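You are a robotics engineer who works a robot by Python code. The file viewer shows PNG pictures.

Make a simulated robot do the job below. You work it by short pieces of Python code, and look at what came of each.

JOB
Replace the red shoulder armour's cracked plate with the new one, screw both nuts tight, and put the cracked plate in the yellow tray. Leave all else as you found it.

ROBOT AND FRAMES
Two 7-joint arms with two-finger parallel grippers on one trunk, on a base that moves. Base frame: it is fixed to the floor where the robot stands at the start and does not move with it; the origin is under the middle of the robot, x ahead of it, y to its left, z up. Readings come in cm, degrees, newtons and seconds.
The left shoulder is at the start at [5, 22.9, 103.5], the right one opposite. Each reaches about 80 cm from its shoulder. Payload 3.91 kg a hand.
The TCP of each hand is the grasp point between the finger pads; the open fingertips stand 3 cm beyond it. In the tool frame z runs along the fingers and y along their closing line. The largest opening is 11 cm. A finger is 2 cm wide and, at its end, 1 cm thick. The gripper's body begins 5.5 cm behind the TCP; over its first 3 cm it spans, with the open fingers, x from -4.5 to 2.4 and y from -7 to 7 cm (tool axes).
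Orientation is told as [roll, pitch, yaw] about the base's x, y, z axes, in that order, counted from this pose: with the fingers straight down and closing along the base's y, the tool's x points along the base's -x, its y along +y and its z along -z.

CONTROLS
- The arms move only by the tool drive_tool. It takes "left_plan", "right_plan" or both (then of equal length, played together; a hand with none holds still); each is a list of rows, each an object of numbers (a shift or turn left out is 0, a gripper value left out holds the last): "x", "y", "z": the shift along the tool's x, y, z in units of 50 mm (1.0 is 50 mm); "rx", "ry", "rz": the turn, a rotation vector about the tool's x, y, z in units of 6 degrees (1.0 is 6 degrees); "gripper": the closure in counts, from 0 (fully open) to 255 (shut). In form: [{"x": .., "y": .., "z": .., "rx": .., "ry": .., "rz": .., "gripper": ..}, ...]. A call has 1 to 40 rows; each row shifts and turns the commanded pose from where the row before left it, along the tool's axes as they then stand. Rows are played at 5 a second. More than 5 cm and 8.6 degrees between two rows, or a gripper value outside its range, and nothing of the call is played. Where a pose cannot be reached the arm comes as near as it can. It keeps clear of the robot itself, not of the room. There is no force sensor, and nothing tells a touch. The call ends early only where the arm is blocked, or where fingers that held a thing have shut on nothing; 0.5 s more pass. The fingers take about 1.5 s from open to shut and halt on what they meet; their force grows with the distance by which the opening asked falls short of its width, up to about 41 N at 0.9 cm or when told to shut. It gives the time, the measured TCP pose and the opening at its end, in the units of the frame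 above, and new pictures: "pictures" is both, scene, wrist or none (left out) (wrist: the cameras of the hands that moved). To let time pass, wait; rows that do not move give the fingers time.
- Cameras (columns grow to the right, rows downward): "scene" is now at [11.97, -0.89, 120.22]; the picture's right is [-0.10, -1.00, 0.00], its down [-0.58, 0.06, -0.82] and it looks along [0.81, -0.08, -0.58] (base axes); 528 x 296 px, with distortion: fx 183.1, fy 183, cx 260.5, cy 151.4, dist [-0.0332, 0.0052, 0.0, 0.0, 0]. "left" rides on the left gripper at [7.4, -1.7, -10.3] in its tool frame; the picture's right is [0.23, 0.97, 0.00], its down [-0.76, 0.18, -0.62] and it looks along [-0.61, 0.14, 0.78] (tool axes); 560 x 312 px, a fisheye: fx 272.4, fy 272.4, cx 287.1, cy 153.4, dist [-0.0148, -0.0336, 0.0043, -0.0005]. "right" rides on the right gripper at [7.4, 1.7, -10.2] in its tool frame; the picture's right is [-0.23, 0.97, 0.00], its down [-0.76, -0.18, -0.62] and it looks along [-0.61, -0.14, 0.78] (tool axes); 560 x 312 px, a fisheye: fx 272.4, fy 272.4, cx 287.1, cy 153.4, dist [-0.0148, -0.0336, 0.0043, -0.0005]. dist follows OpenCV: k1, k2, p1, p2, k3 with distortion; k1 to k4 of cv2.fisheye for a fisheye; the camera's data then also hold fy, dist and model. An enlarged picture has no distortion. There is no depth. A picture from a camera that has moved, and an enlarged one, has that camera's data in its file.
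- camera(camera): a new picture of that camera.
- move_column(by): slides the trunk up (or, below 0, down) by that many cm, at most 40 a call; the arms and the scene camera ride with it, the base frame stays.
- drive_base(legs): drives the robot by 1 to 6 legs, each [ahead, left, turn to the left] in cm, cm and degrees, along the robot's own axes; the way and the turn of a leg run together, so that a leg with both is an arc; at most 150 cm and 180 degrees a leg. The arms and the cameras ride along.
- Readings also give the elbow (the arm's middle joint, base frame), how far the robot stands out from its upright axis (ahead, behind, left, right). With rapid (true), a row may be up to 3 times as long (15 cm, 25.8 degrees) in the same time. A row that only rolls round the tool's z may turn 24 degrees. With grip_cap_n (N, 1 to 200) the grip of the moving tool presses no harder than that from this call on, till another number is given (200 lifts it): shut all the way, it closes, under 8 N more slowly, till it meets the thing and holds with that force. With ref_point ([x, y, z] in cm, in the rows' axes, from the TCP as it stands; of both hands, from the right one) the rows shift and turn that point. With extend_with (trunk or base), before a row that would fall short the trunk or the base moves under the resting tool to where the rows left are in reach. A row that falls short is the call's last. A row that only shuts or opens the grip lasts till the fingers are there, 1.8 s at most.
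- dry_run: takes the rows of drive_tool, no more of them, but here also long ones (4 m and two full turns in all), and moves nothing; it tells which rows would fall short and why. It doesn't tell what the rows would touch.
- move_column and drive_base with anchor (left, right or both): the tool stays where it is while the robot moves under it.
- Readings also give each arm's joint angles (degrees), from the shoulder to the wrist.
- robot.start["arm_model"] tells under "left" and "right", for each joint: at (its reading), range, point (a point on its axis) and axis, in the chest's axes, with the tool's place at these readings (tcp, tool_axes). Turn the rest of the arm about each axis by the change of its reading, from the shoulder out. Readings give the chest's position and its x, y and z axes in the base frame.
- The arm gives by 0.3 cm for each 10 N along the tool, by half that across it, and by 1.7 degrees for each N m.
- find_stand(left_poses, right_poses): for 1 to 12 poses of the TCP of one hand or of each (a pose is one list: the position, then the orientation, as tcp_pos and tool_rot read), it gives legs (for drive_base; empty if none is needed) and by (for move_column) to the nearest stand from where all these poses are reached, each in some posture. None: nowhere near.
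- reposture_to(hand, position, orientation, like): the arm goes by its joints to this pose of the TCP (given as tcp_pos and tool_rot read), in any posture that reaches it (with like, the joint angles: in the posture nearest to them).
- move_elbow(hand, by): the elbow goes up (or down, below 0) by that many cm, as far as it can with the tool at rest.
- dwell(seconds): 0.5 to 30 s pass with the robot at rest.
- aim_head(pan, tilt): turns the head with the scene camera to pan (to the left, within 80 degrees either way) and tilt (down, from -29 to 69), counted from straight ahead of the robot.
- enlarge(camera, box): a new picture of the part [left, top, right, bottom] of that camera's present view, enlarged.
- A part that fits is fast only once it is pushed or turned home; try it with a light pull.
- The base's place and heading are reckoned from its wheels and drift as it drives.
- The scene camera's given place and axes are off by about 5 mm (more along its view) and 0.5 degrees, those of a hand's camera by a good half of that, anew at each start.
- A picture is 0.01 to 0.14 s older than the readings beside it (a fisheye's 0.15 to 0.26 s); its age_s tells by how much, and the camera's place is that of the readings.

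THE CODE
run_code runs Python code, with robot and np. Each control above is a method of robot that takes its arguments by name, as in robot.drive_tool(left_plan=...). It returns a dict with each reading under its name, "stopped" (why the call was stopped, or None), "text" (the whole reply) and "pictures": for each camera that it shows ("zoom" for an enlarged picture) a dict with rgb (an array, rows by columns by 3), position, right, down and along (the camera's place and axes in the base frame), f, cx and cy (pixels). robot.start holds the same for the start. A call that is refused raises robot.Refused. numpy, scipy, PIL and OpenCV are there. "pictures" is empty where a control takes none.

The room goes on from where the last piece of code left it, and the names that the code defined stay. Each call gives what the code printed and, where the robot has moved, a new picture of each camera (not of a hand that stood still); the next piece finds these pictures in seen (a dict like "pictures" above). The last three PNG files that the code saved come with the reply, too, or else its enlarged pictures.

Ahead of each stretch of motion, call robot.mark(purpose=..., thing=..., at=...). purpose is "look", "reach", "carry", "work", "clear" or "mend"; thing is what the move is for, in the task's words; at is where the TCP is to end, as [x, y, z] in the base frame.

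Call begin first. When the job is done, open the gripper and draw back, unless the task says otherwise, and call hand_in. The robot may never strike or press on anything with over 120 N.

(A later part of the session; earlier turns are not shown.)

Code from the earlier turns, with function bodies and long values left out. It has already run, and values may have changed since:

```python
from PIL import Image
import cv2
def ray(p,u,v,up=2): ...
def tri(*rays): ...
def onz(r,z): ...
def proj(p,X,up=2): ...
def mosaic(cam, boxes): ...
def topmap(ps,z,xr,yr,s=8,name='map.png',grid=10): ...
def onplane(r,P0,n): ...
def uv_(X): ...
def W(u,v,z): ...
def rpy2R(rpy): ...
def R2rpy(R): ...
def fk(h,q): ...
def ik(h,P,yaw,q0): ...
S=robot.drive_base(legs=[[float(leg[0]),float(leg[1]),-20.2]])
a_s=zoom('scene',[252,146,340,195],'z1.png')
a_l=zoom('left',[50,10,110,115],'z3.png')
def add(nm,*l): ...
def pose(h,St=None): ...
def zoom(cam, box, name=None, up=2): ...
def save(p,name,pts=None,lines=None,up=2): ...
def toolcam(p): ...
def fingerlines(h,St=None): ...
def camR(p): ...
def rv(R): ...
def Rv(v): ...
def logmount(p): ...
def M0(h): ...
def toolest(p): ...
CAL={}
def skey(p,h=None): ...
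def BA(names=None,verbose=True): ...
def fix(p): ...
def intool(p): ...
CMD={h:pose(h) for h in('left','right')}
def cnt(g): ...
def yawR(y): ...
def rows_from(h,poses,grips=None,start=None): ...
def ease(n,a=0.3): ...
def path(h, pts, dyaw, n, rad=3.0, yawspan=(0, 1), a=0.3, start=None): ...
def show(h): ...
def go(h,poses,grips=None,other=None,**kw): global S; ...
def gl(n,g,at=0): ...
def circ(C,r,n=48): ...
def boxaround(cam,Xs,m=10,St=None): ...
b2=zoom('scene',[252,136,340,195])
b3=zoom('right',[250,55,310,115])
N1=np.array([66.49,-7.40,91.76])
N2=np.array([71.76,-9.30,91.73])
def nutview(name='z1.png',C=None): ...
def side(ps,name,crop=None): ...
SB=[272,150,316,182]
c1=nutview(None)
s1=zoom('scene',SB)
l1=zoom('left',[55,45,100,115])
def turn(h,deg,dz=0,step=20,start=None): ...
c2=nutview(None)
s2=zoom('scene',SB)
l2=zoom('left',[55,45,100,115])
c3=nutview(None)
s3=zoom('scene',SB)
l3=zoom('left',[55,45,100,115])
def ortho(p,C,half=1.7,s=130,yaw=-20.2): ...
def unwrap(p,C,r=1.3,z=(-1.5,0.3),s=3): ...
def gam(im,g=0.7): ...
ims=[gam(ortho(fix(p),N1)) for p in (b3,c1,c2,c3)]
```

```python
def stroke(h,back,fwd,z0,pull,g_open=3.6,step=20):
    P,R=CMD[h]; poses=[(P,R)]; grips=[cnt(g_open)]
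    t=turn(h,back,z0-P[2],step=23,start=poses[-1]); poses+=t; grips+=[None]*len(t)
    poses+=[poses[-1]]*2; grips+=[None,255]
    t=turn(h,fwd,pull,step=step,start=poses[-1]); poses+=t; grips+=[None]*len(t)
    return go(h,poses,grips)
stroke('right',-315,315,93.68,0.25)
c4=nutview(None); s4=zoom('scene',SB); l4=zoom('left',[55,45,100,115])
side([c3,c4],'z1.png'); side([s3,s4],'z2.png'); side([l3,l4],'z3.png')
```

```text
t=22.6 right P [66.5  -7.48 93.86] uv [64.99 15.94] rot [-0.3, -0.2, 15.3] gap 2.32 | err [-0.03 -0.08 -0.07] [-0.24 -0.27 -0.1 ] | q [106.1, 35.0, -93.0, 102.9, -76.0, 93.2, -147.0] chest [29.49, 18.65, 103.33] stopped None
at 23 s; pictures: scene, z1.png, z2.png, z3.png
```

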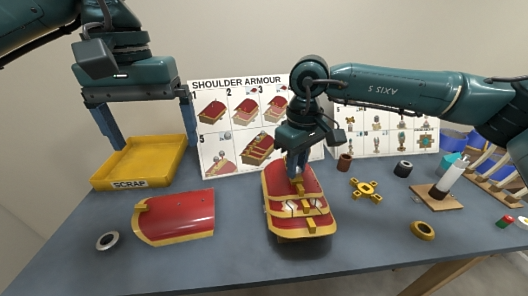

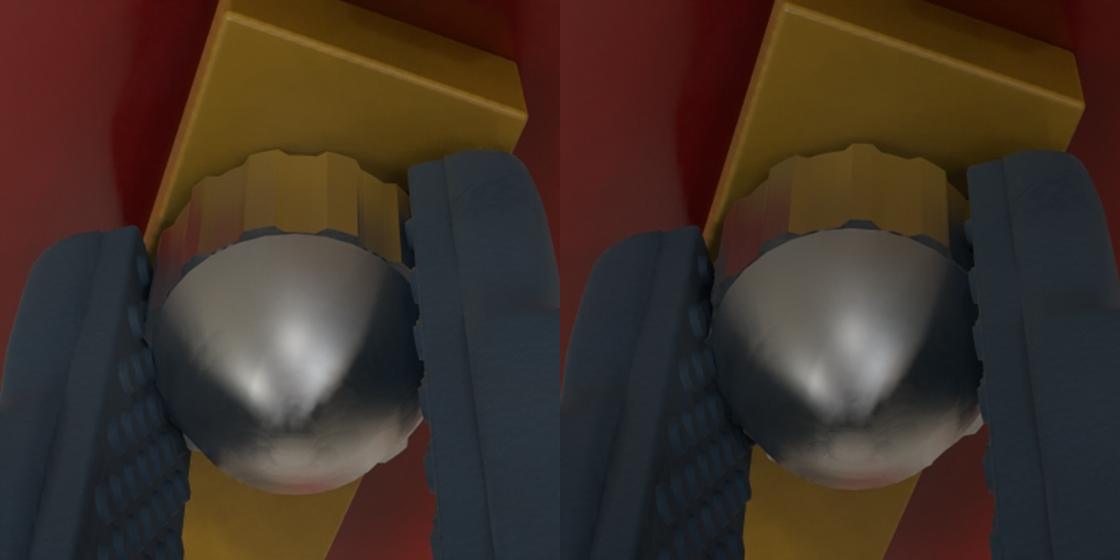

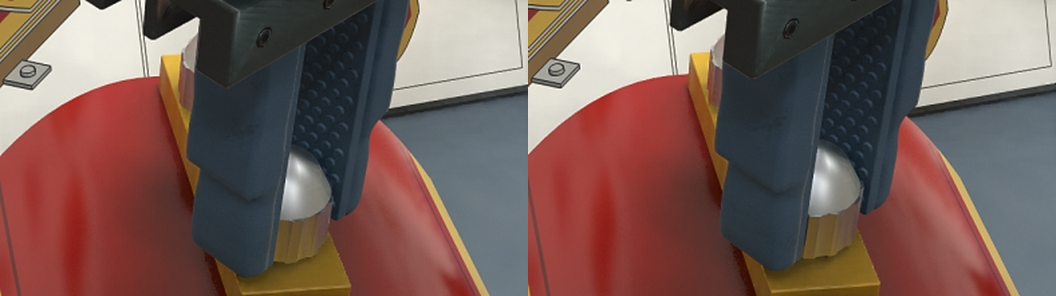

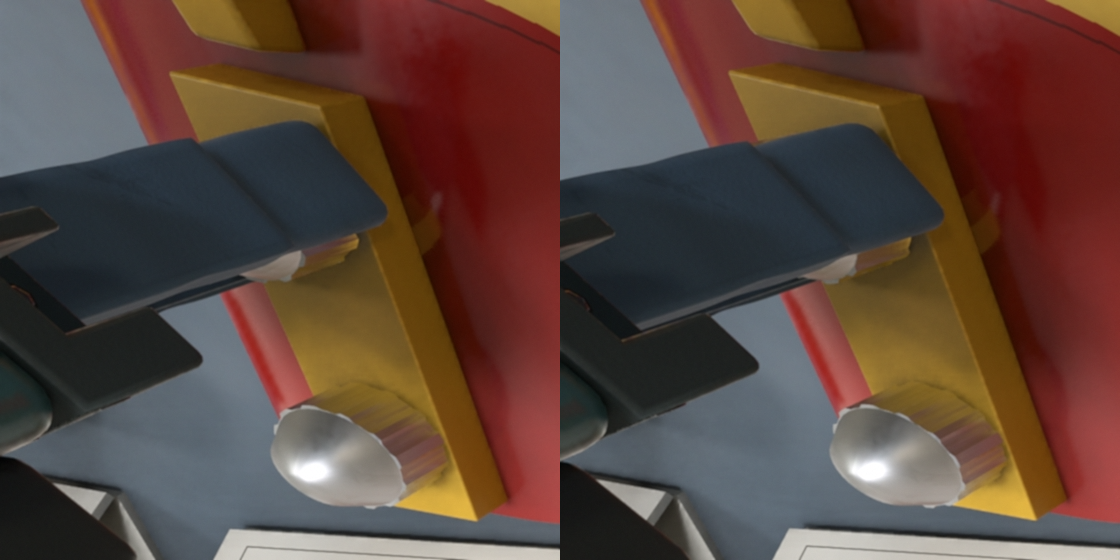

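```python
def lift(h,dz,n=2,start=None):
    P,R=start or CMD[h]; return [(P+[0,0,dz*(i+1)/n],R) for i in range(n)]
go('right',lift('right',0.3))
c5=nutview(None); s5=zoom('scene',SB); l5=zoom('left',[55,45,100,115])
side([c4,c5],'z1.png'); side([s4,s5],'z2.png'); side([l4,l5],'z3.png')
for p in (c1,c2,c3,c4,c5): print(toolest(p)[0])
```

```text
t=23.2 right P [66.5  -7.48 93.86] uv [64.99 15.94] rot [-0.3, -0.2, 15.3] gap 2.32 | err [-0.03 -0.08 -0.37] [-0.24 -0.27 -0.1 ] | q [106.1, 35.0, -92.9, 102.9, -76.0, 93.2, -147.0] chest [29.52, 18.63, 103.31] stopped None
[66.41 -7.39 93.6 ]
[66.48 -7.39 93.68]
[66.49 -7.41 93.69]
[66.5  -7.46 93.84]
[66.5  -7.46 93.84]
at 23 s; pictures: scene, z1.png, z2.png, z3.png
```

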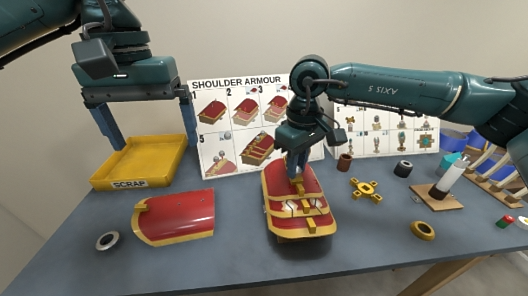

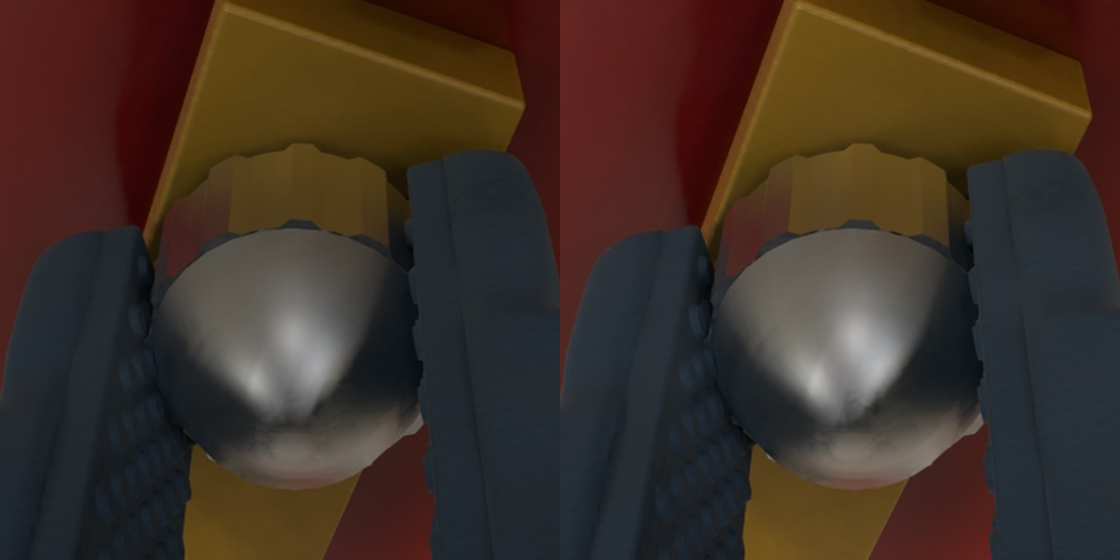

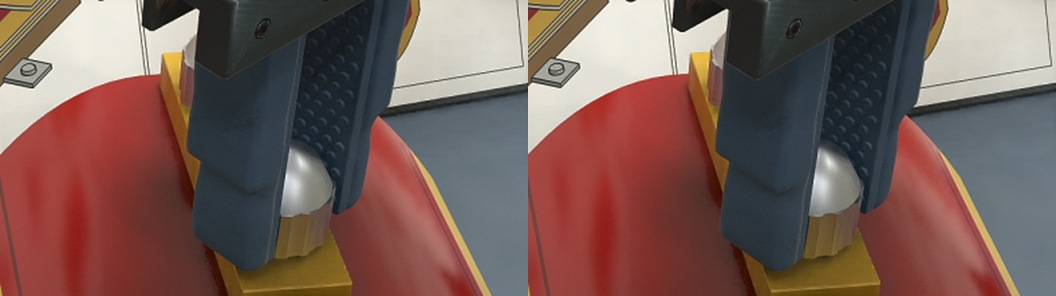

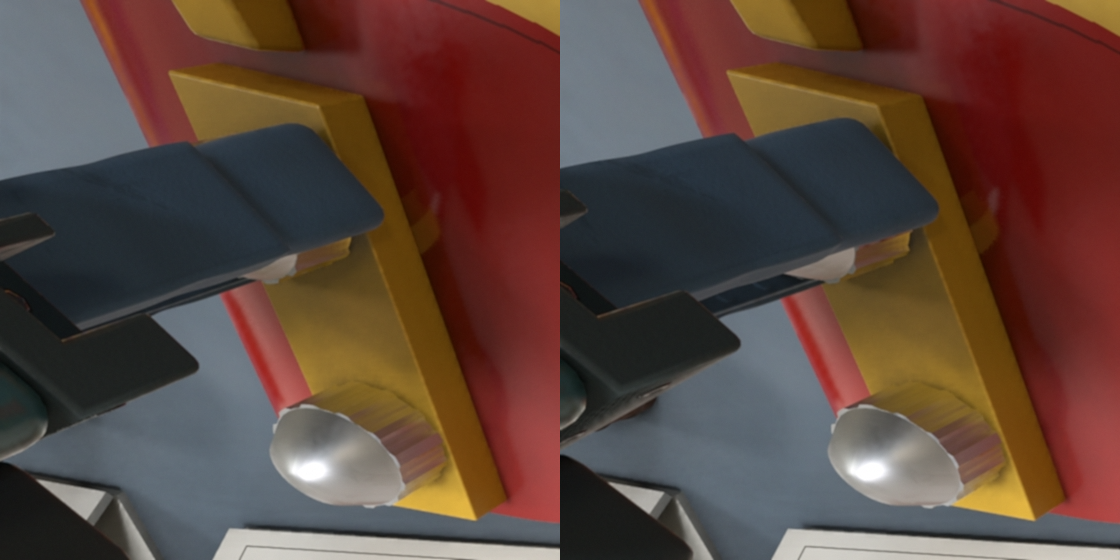

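```python
def stroke(h,back,fwd,z0,pull,g_open=3.6,step=21,relax=None):
    P,R=CMD[h]; poses=[]; grips=[]
    if relax is not None: P=np.r_[P[:2],relax]; poses.append((P,R)); grips.append(None)
    poses.append((P,R)); grips.append(cnt(g_open))
    t=turn(h,back,z0-P[2],step=23,start=poses[-1]); poses+=t; grips+=[None]*len(t)
    poses+=[poses[-1]]*2; grips+=[None,255]
    t=turn(h,fwd,pull,step=step,start=poses[-1]); poses+=t; grips+=[None]*len(t)
    return go(h,poses,grips)
stroke('right',-315,315,93.78,0.42,relax=93.85)
c6=nutview(None); s6=zoom('scene',SB); l6=zoom('left',[55,45,100,115])
side([c5,c6],'z1.png'); side([s5,s6],'z2.png'); side([l5,l6],'z3.png'); print(toolest(c6)[0])
```

```text
t=31.3 right P [66.63 -7.45 93.98] uv [65.1  16.02] rot [0.0, -0.2, 15.6] gap 2.32 | err [ 0.1  -0.05 -0.22] [ 0.05 -0.19  0.2 ] | q [106.1, 35.0, -92.7, 102.8, -75.9, 93.3, -147.3] chest [29.53, 18.57, 103.5] stopped None
[66.58 -7.45 94.09]
at 31 s; pictures: scene, z1.png, z2.png, z3.png
```

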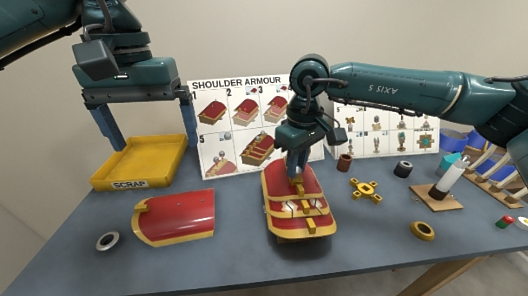

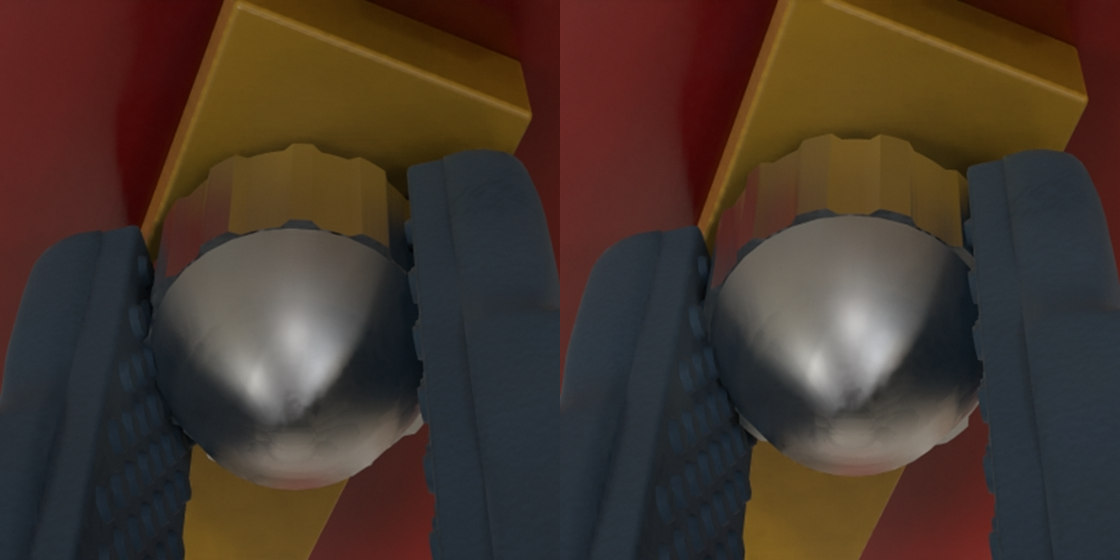

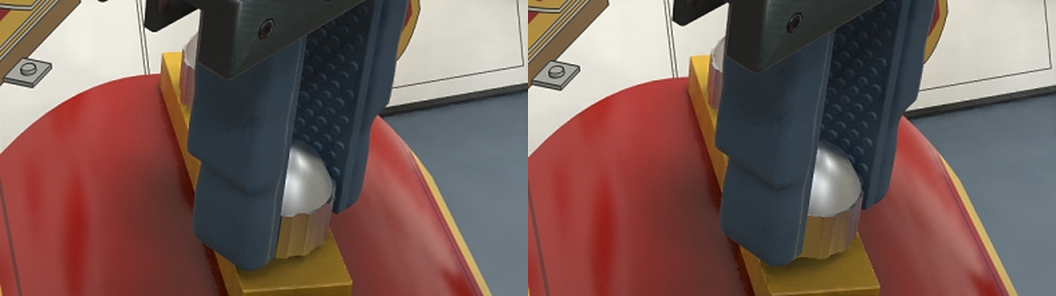

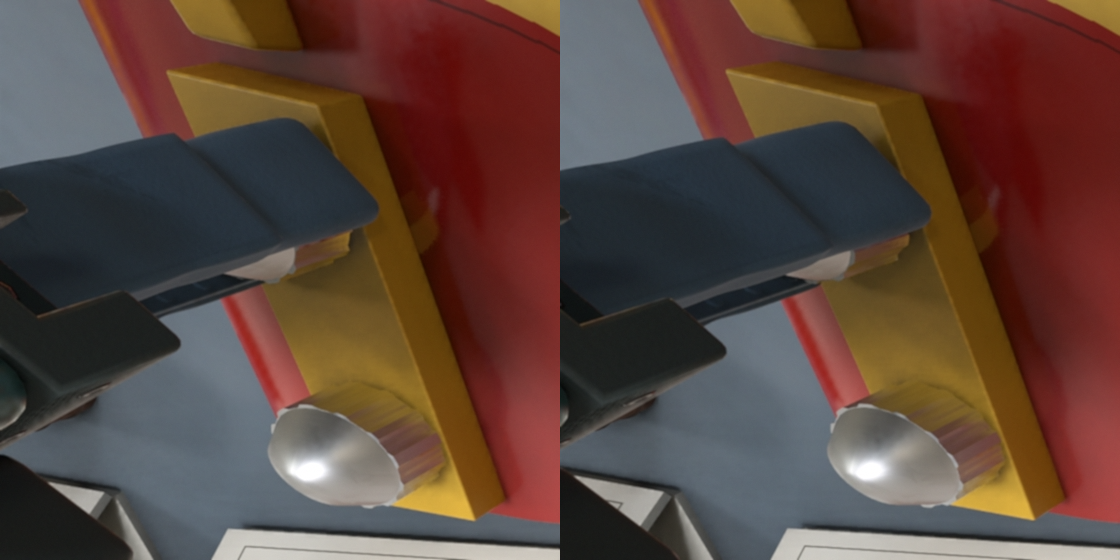

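```python
def stroke(h,back,fwd,z0,rise,pull=0,g_open=3.6,step=22.5,relax=None):
    P,R=CMD[h]; poses=[]; grips=[]
    if relax is not None: P=np.r_[P[:2],relax]; poses.append((P,R)); grips.append(None)
    poses.append((P,R)); grips.append(cnt(g_open))
    t=turn(h,back,z0-P[2],step=23,start=poses[-1]); poses+=t; grips+=[None]*len(t)
    poses+=[poses[-1]]*2; grips+=[None,255]
    t=turn(h,fwd,rise,step=step,start=poses[-1]); poses+=t; grips+=[None]*len(t)
    if pull: t=lift(h,pull,2,start=poses[-1]); poses+=t; grips+=[None]*len(t)
    return go(h,poses,grips)
def look3():
    return nutview(None),zoom('scene',SB),zoom('left',[55,45,100,115])
def cmp3(A,B):
    for i in range(3): side([A[i],B[i]],f'z{i+1}.png')
    print('tool',toolest(B[0])[0],'cmd',CMD['right'][0])
stroke('right',-315,315,93.85,0.08,0.4,relax=94.0)
v7=look3(); cmp3((c6,s6,l6),v7)
```

```text
t=39.1 right P [66.71 -7.46 94.09] uv [65.18 16.03] rot [0.1, 0.0, 15.5] gap 2.32 | err [ 0.18 -0.06 -0.24] [0.1  0.03 0.1 ] | q [105.6, 34.9, -91.8, 102.5, -76.0, 94.2, -147.4] chest [29.65, 18.66, 103.46] stopped None
tool [66.59 -7.46 94.14] cmd [66.53 -7.4  94.33]
at 39 s; pictures: scene, z1.png, z2.png, z3.png
```

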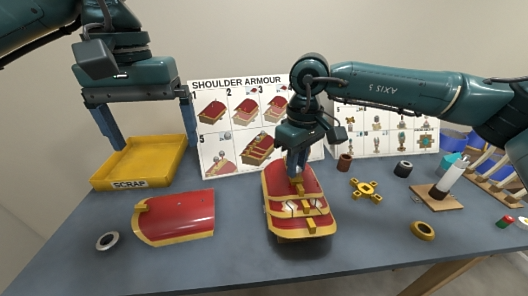

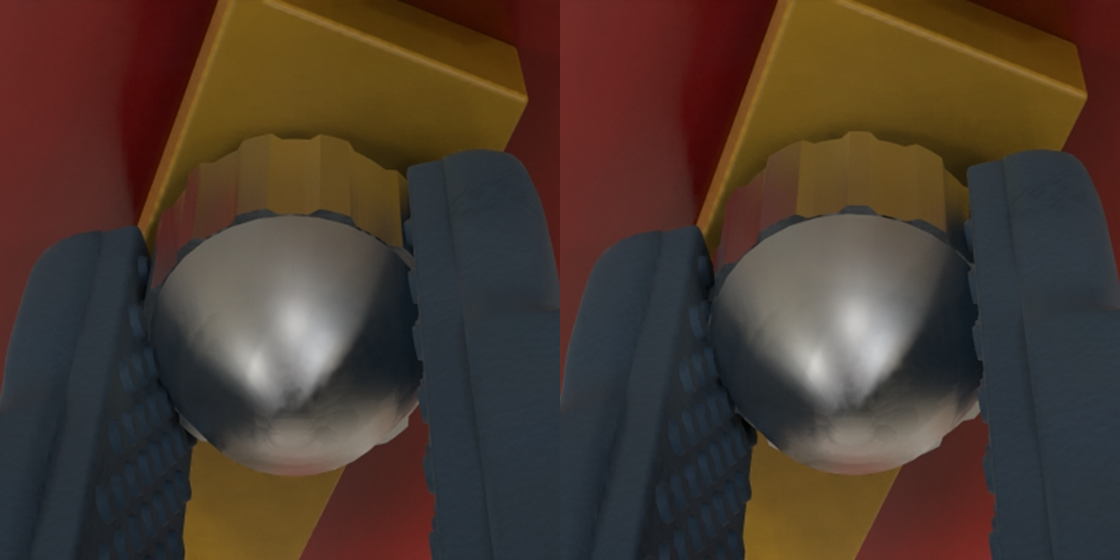

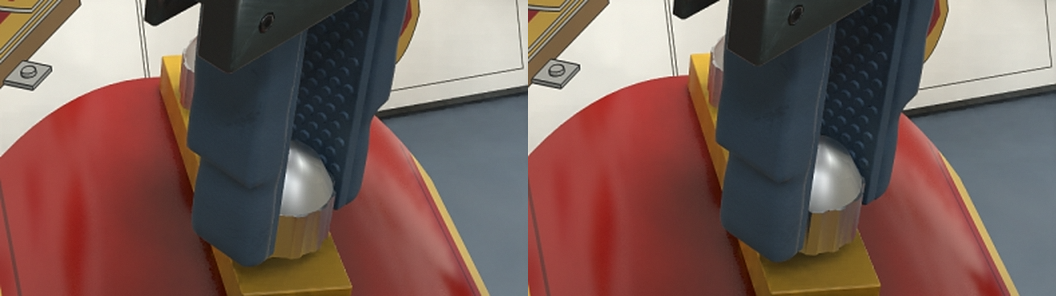

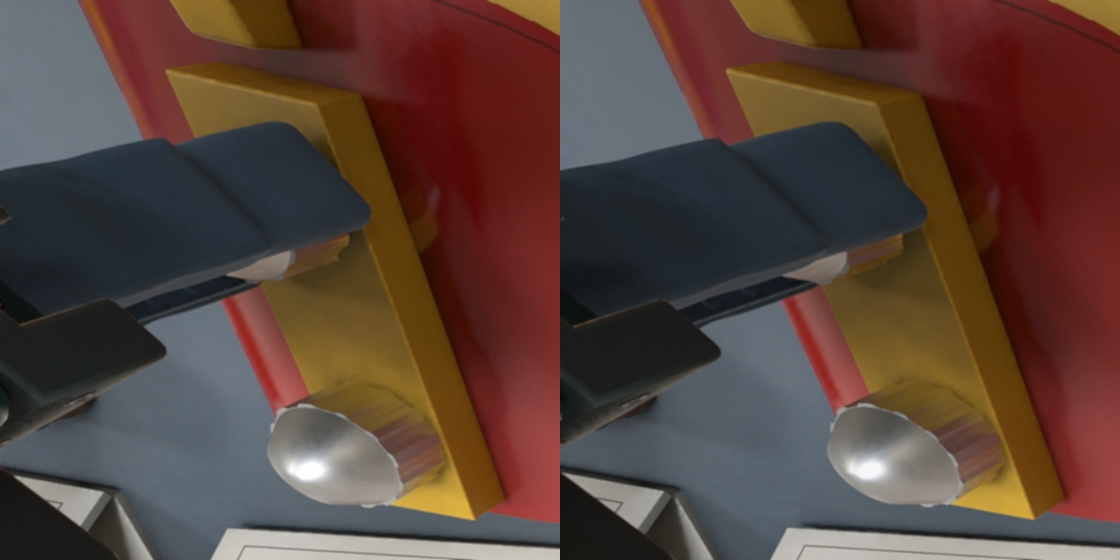

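```python
import time
time.sleep(0.5)
r=robot.camera(camera='right'); print(r['text']); print(r.keys())
v8=look3(); cmp3(v7,v8); print(v7[0]['position'],v8[0]['position'])
```

```text
taken
dict_keys(['stopped', 'text', 'taken', 'pictures'])
tool [66.59 -7.46 94.14] cmd [66.53 -7.4  94.33]
[ 58.96  -7.81 104.35] [ 58.96  -7.81 104.35]
at 39 s; pictures: z1.png, z2.png, z3.png
```

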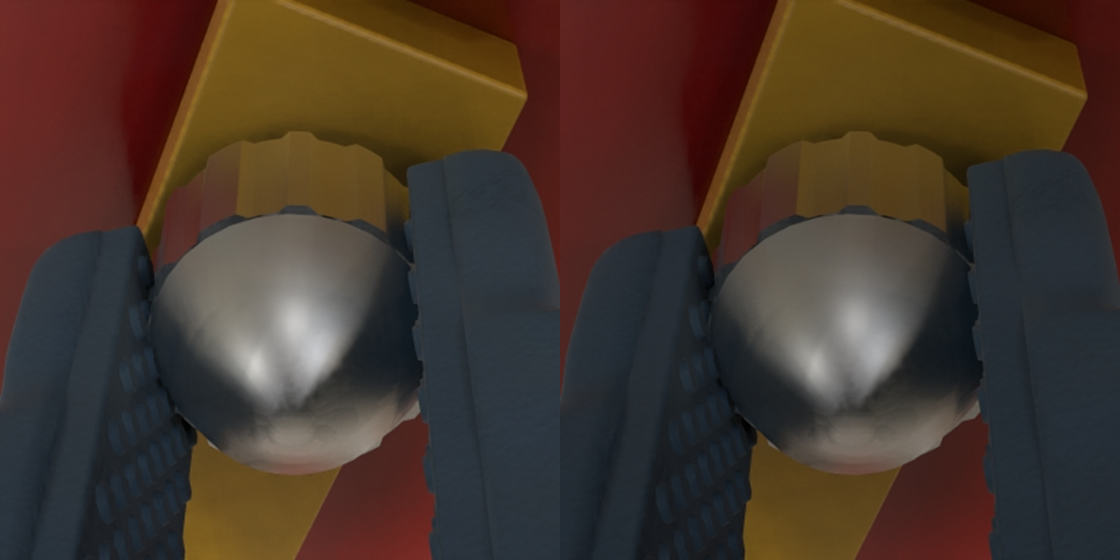

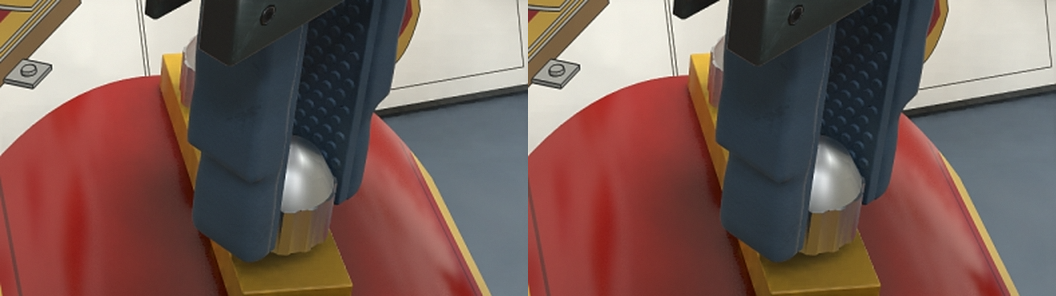

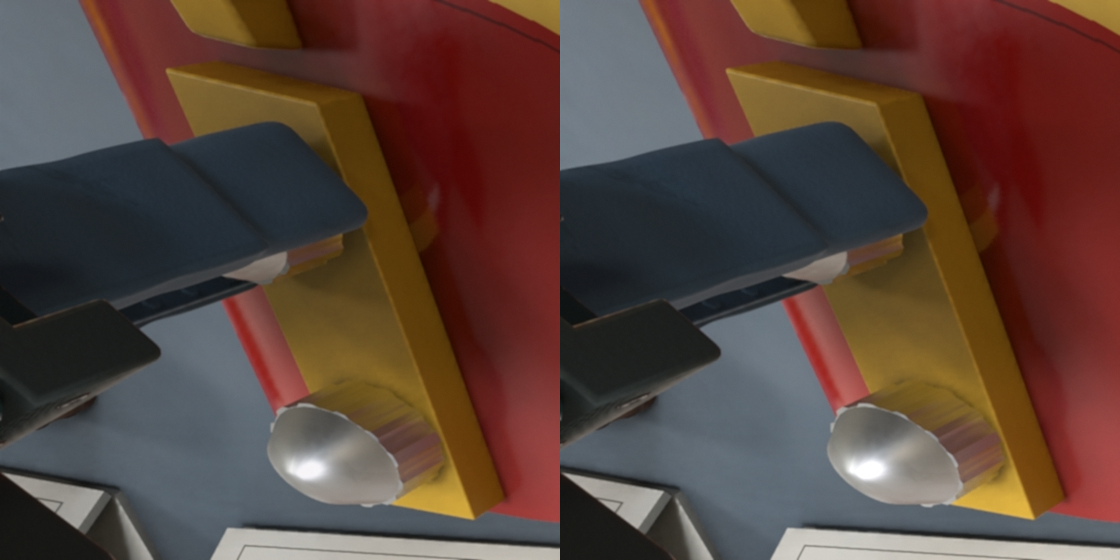

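```python
go('right',lift('right',0.5,3))
time.sleep(0.4)
v9=look3(); cmp3(v8,v9)
```

```text
t=39.9 right P [66.71 -7.46 94.09] uv [65.18 16.03] rot [0.1, 0.1, 15.6] gap 2.32 | err [ 0.18 -0.06 -0.74] [0.07 0.12 0.2 ] | q [105.6, 34.9, -91.7, 102.5, -75.9, 94.3, -147.4] chest [29.69, 18.63, 103.46] stopped None
tool [66.59 -7.46 94.14] cmd [66.53 -7.4  94.83]
at 40 s; pictures: scene, z1.png, z2.png, z3.png
```

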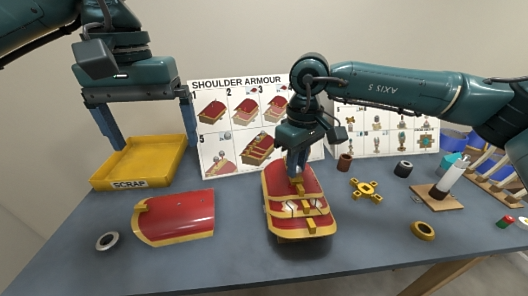

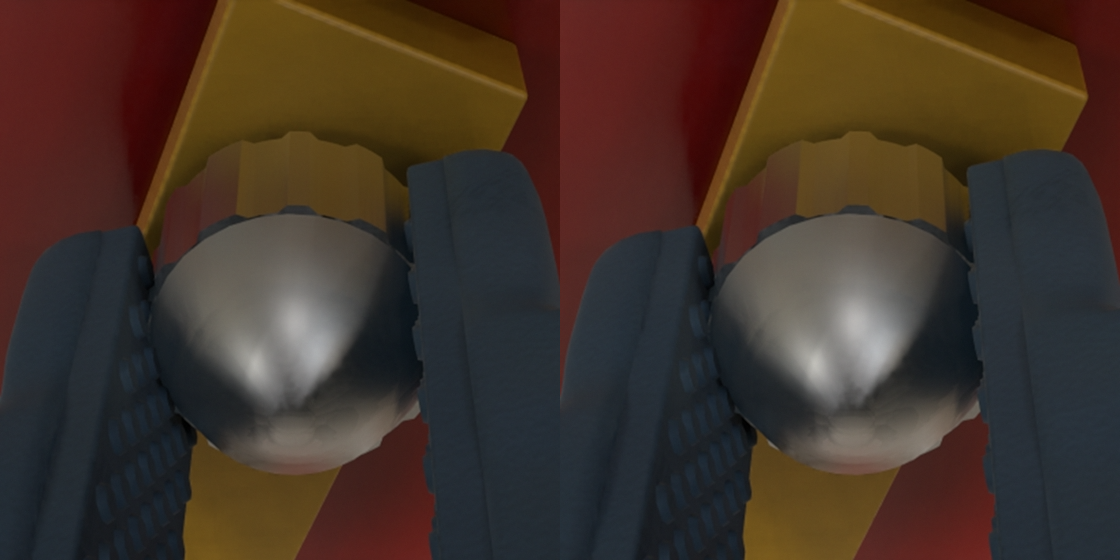

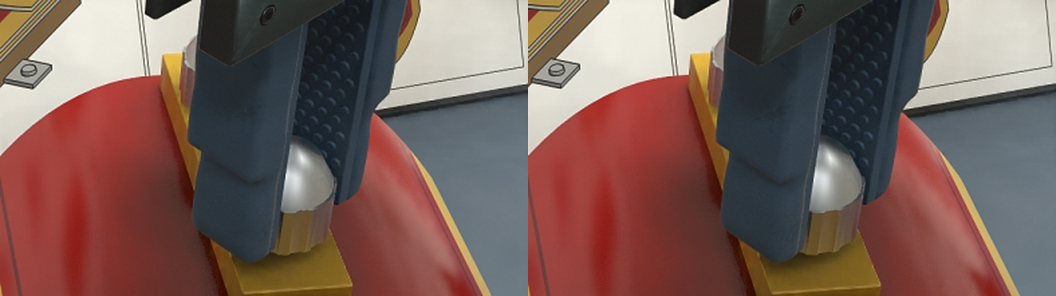

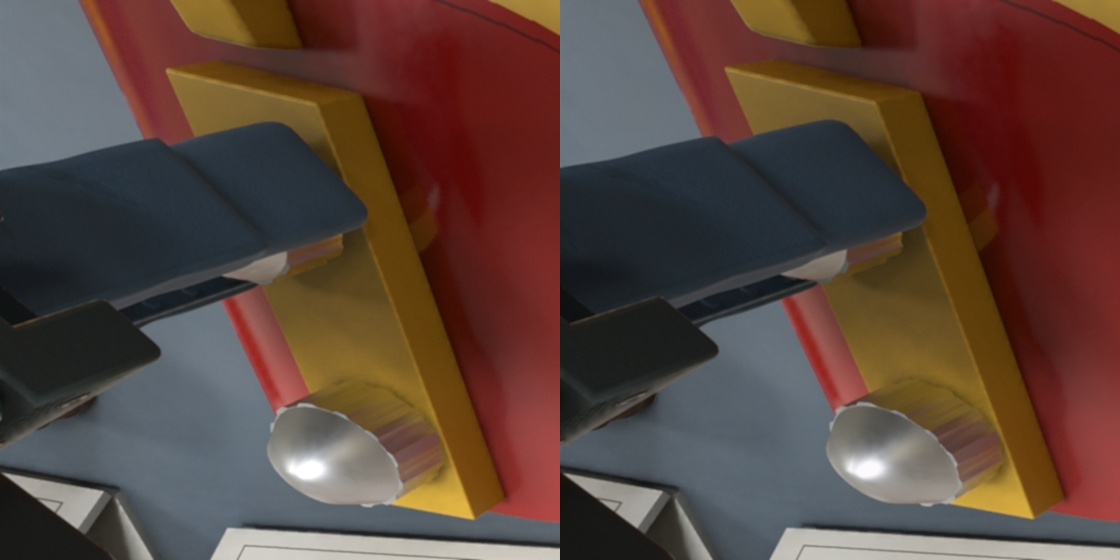

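```python
print(S['text'])
for p in (a_s,b2,s1,s2,s3,s4,s5,s6,v7[1],v9[1]): print(p['position'],p['S']['robot x, y, heading'],p['S']['left_tcp_pos'],p['S']['chest position'])
w1=zoom('right',[225,0,355,150]); X=CAL['X']
save(fix(w1),'z1.png',pts=[X[k] for k in ('barFL','barFR','tab3FL','tab3FR')],lines=[circ(N1+[0,0,0.3],1.32)])
save(fix(v9[1]),'z2.png',pts=[X[k] for k in ('barFL','barFR','barBL')],lines=[circ(N1+[0,0,0.3],1.32)]+fingerlines('right'))
save(fix(v9[2]),'z3.png',pts=[X[k] for k in ('barFL','barFR','barBL')],lines=[circ(N1+[0,0,0.3],1.32),circ(N2,1.32)]+fingerlines('right'))
```

```text
time_s: 39.9
left_tcp_pos: [71.11, 18.6, 106.34]
left_tool_rot: [0.0, 0.0, -19.5]
left_finger_gap: 10.98
left_joint angles: [111.8, 36.5, -76.0, 101.8, -65.8, 111.6, -107.7]
left_elbow: [70.27, 46.17, 113.52]
right_tcp_pos: [66.71, -7.46, 94.09]
right_tool_rot: [0.1, 0.1, 15.6]
right_finger_gap: 2.32
right_joint angles: [105.6, 34.9, -91.7, 102.5, -75.9, 94.3, -147.4]
right_elbow: [45.25, -28.41, 110.49]
right joints allow a turn about the tool's z of: [340.0, -20.0]
trunk travel left (down, up): [-25.5, 24.8]
robot x, y, heading: [29.84, 18.62, -19.8]
stands out: [48.9, 29.5, 46.3, 44.9]
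chest position: [29.69, 18.63, 103.46]
chest axes: [[0.9416, -0.3368, -0.0018], [0.3368, 0.9416, 0.0002], [0.0016, -0.0008, 1.0]]
head pan, tilt: [-5.6, 35.3]
[ 40.41  13.72 120.22] [29.8, 18.6, -19.8] [70.99, 18.65, 106.36] [29.38, 18.61, 103.47]
[ 40.43  13.75 120.26] [29.84, 18.62, -19.8] [71.02, 18.69, 106.37] [29.41, 18.64, 103.5]
[ 40.44  13.75 120.25] [29.84, 18.62, -19.8] [71.03, 18.68, 106.37] [29.41, 18.63, 103.5]
[ 40.45  13.73 120.16] [29.84, 18.62, -19.8] [71.23, 18.59, 106.35] [29.5, 18.64, 103.45]
[ 40.45  13.73 120.25] [29.84, 18.62, -19.8] [71.22, 18.59, 106.35] [29.47, 18.5, 103.48]
[ 40.45  13.74 120.17] [29.84, 18.62, -19.8] [71.22, 18.59, 106.36] [29.49, 18.65, 103.33]
[ 40.48  13.72 120.15] [29.84, 18.62, -19.8] [71.25, 18.58, 106.33] [29.52, 18.63, 103.31]
[ 40.49  13.72 120.27] [29.84, 18.62, -19.8] [71.26, 18.57, 106.33] [29.53, 18.57, 103.5]
[ 40.52  13.71 120.19] [29.84, 18.62, -19.8] [71.28, 18.57, 106.32] [29.65, 18.66, 103.46]
[ 40.57  13.68 120.18] [29.84, 18.62, -19.8] [71.11, 18.6, 106.34] [29.69, 18.63, 103.46]
at 40 s; pictures: z1.png, z2.png, z3.png
```

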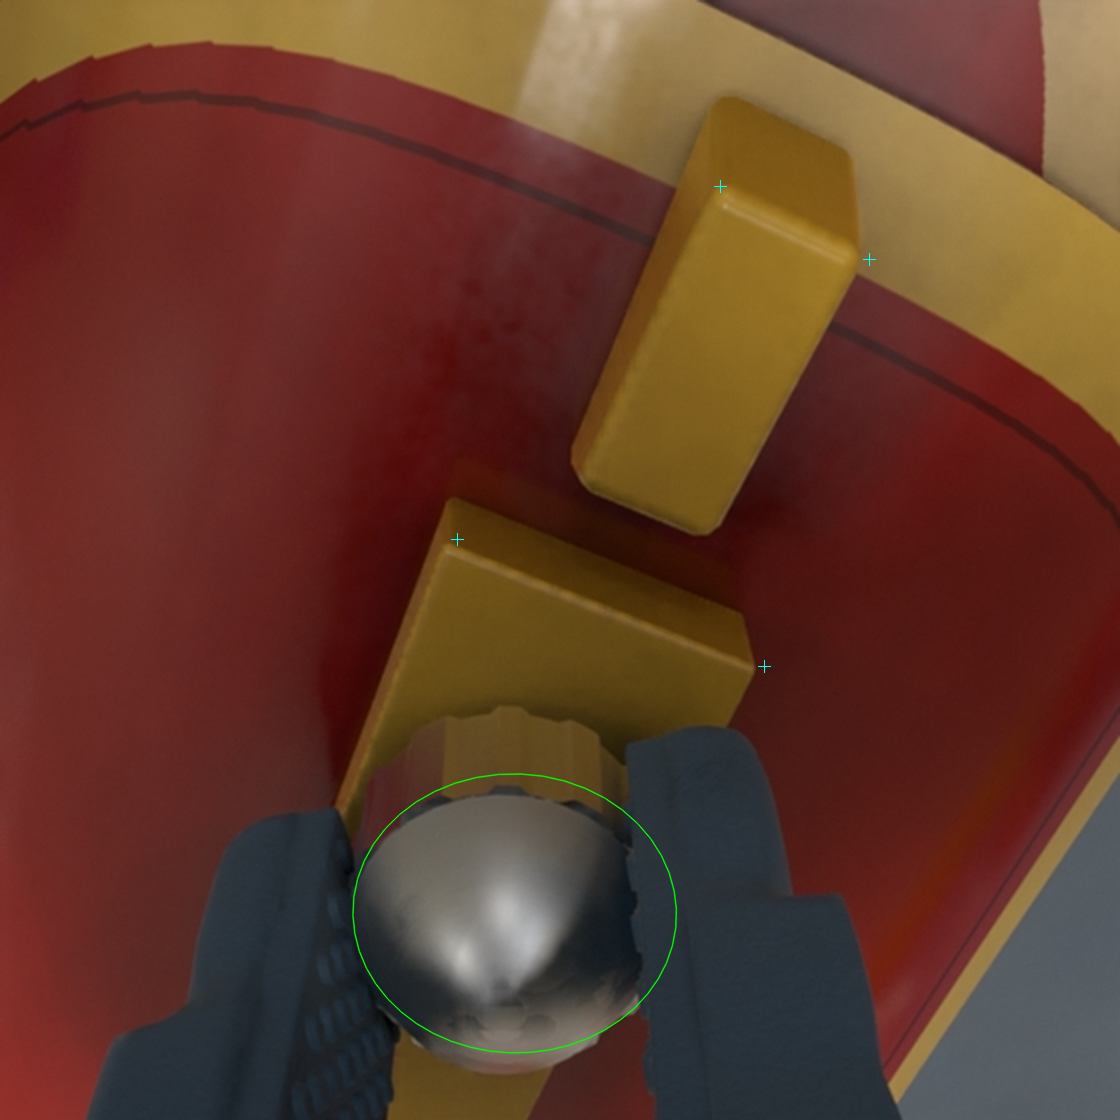

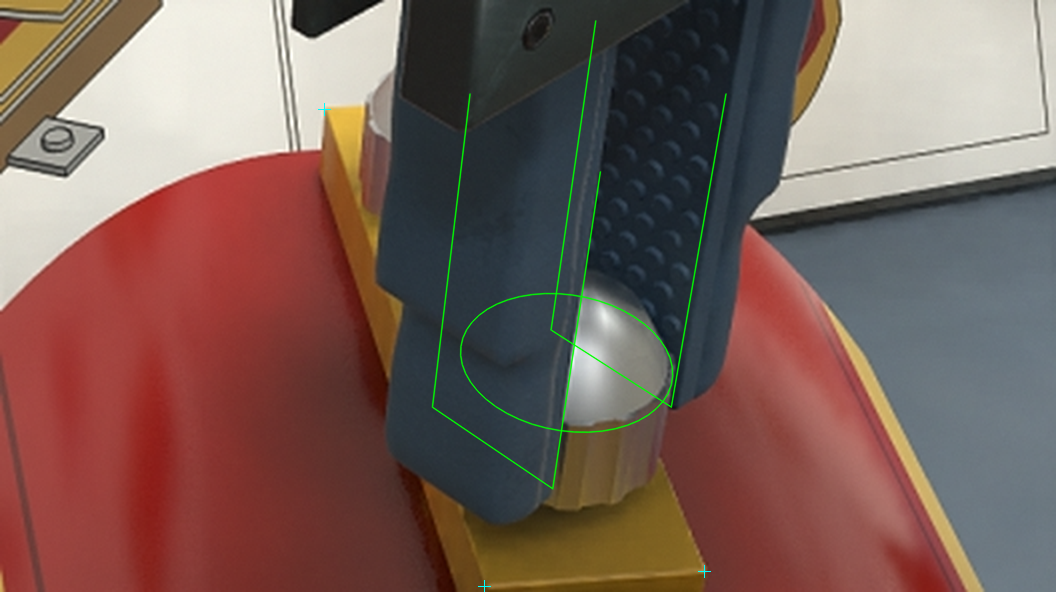

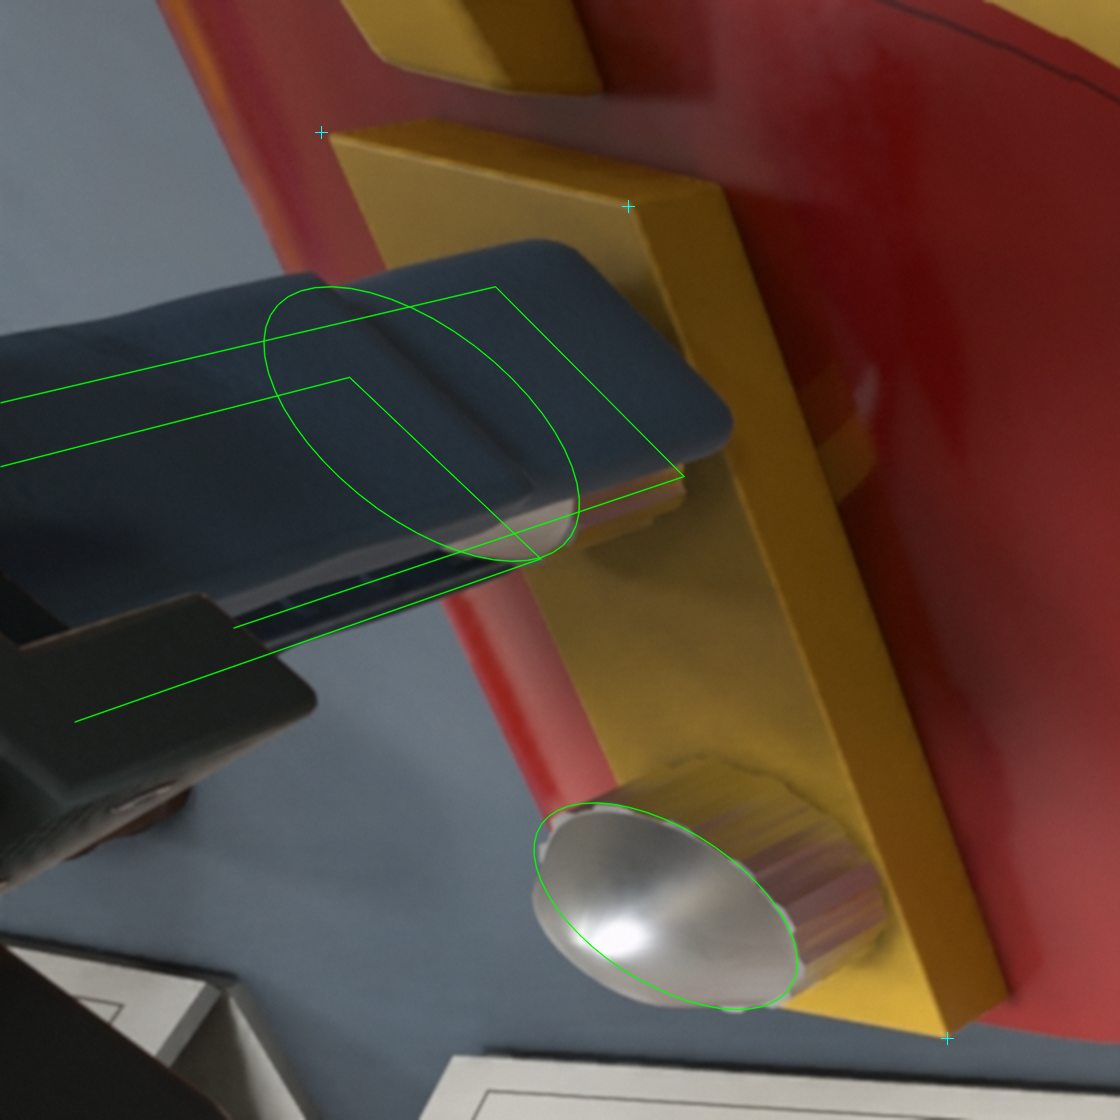

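```python
def windback(h,back,z0,g_open=3.6,relax=None):
    P,R=CMD[h]; poses=[]; grips=[]
    if relax is not None: P=np.r_[P[:2],relax]; poses.append((P,R)); grips.append(None)
    poses.append((P,R)); grips.append(cnt(g_open))
    t=turn(h,back,z0-P[2],step=23,start=poses[-1]); poses+=t; grips+=[None]*len(t)
    return go(h,poses,grips)
windback('right',-315,93.92,relax=94.1)
time.sleep(0.4)
v10=look3(); cmp3(v9,v10); print(v10[1]['position'],[l for l in S['text'].split('\n') if 'allow' in l])
```

```text
t=44.0 right P [66.57 -7.41 94.24] uv [65.03 16.03] rot [0.0, 0.0, 60.3] gap 3.62 | err [ 0.04 -0.01  0.32] [ 0.   0.  -0.1] | q [132.8, 26.6, -127.0, 102.6, -54.5, 70.9, 157.3] chest [29.45, 18.61, 103.47] stopped None
tool [66.47 -7.41 94.23] cmd [66.53 -7.4  93.92]
[ 40.43  13.75 120.24] ["right joints allow a turn about the tool's z of: [30.0, -340.0]"]
at 44 s; pictures: scene, right, z1.png, z2.png, z3.png
```

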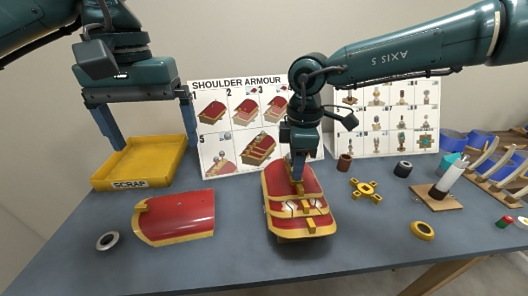

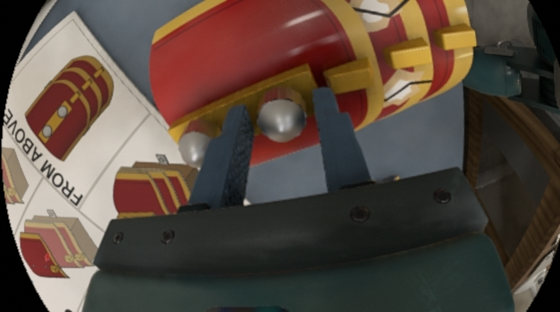

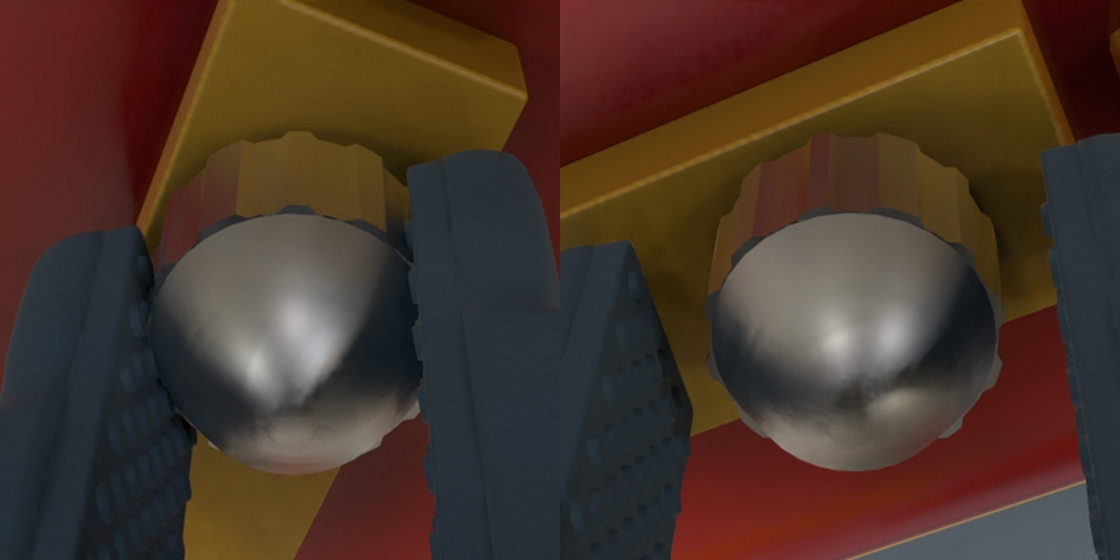

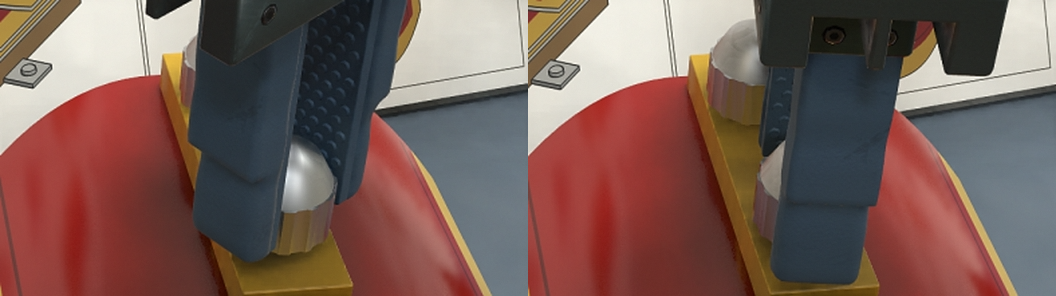

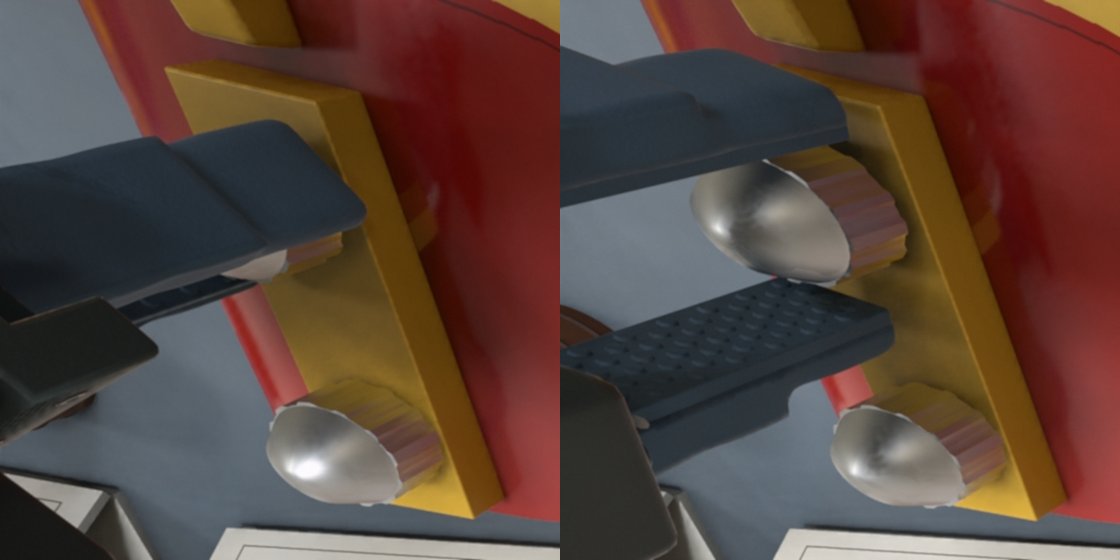

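```python
CMD['right']=(np.r_[CMD['right'][0][:2],94.24],CMD['right'][1])
def gripturn(h,dz0,fwd,rise,pull=0,step=22.5):
    poses=lift(h,dz0,1)*3; grips=[None,None,255]
    t=turn(h,fwd,rise,step=step,start=poses[-1]); poses+=t; grips+=[None]*len(t)
    if pull: t=lift(h,pull,2,start=poses[-1]); poses+=t; grips+=[None]*len(t)
    return go(h,poses,grips)
gripturn('right',-0.25,320,0.09,0.35)
time.sleep(0.3)
v11=look3(); cmp3(v9,v11); print(v11[1]['position'])
```

```text
t=48.6 right P [66.57 -7.36 94.36] uv [65.02 16.08] rot [-0.1, -0.3, 20.4] gap 2.31 | err [ 0.04  0.04 -0.07] [ 0.01 -0.32 -0.  ] | q [106.4, 35.0, -92.3, 102.5, -75.5, 93.9, -152.2] chest [29.45, 18.61, 103.46] stopped None
tool [66.53 -7.36 94.48] cmd [66.53 -7.4  94.43]
[ 40.43  13.75 120.23]
at 49 s; pictures: scene, right, z1.png, z2.png, z3.png
```

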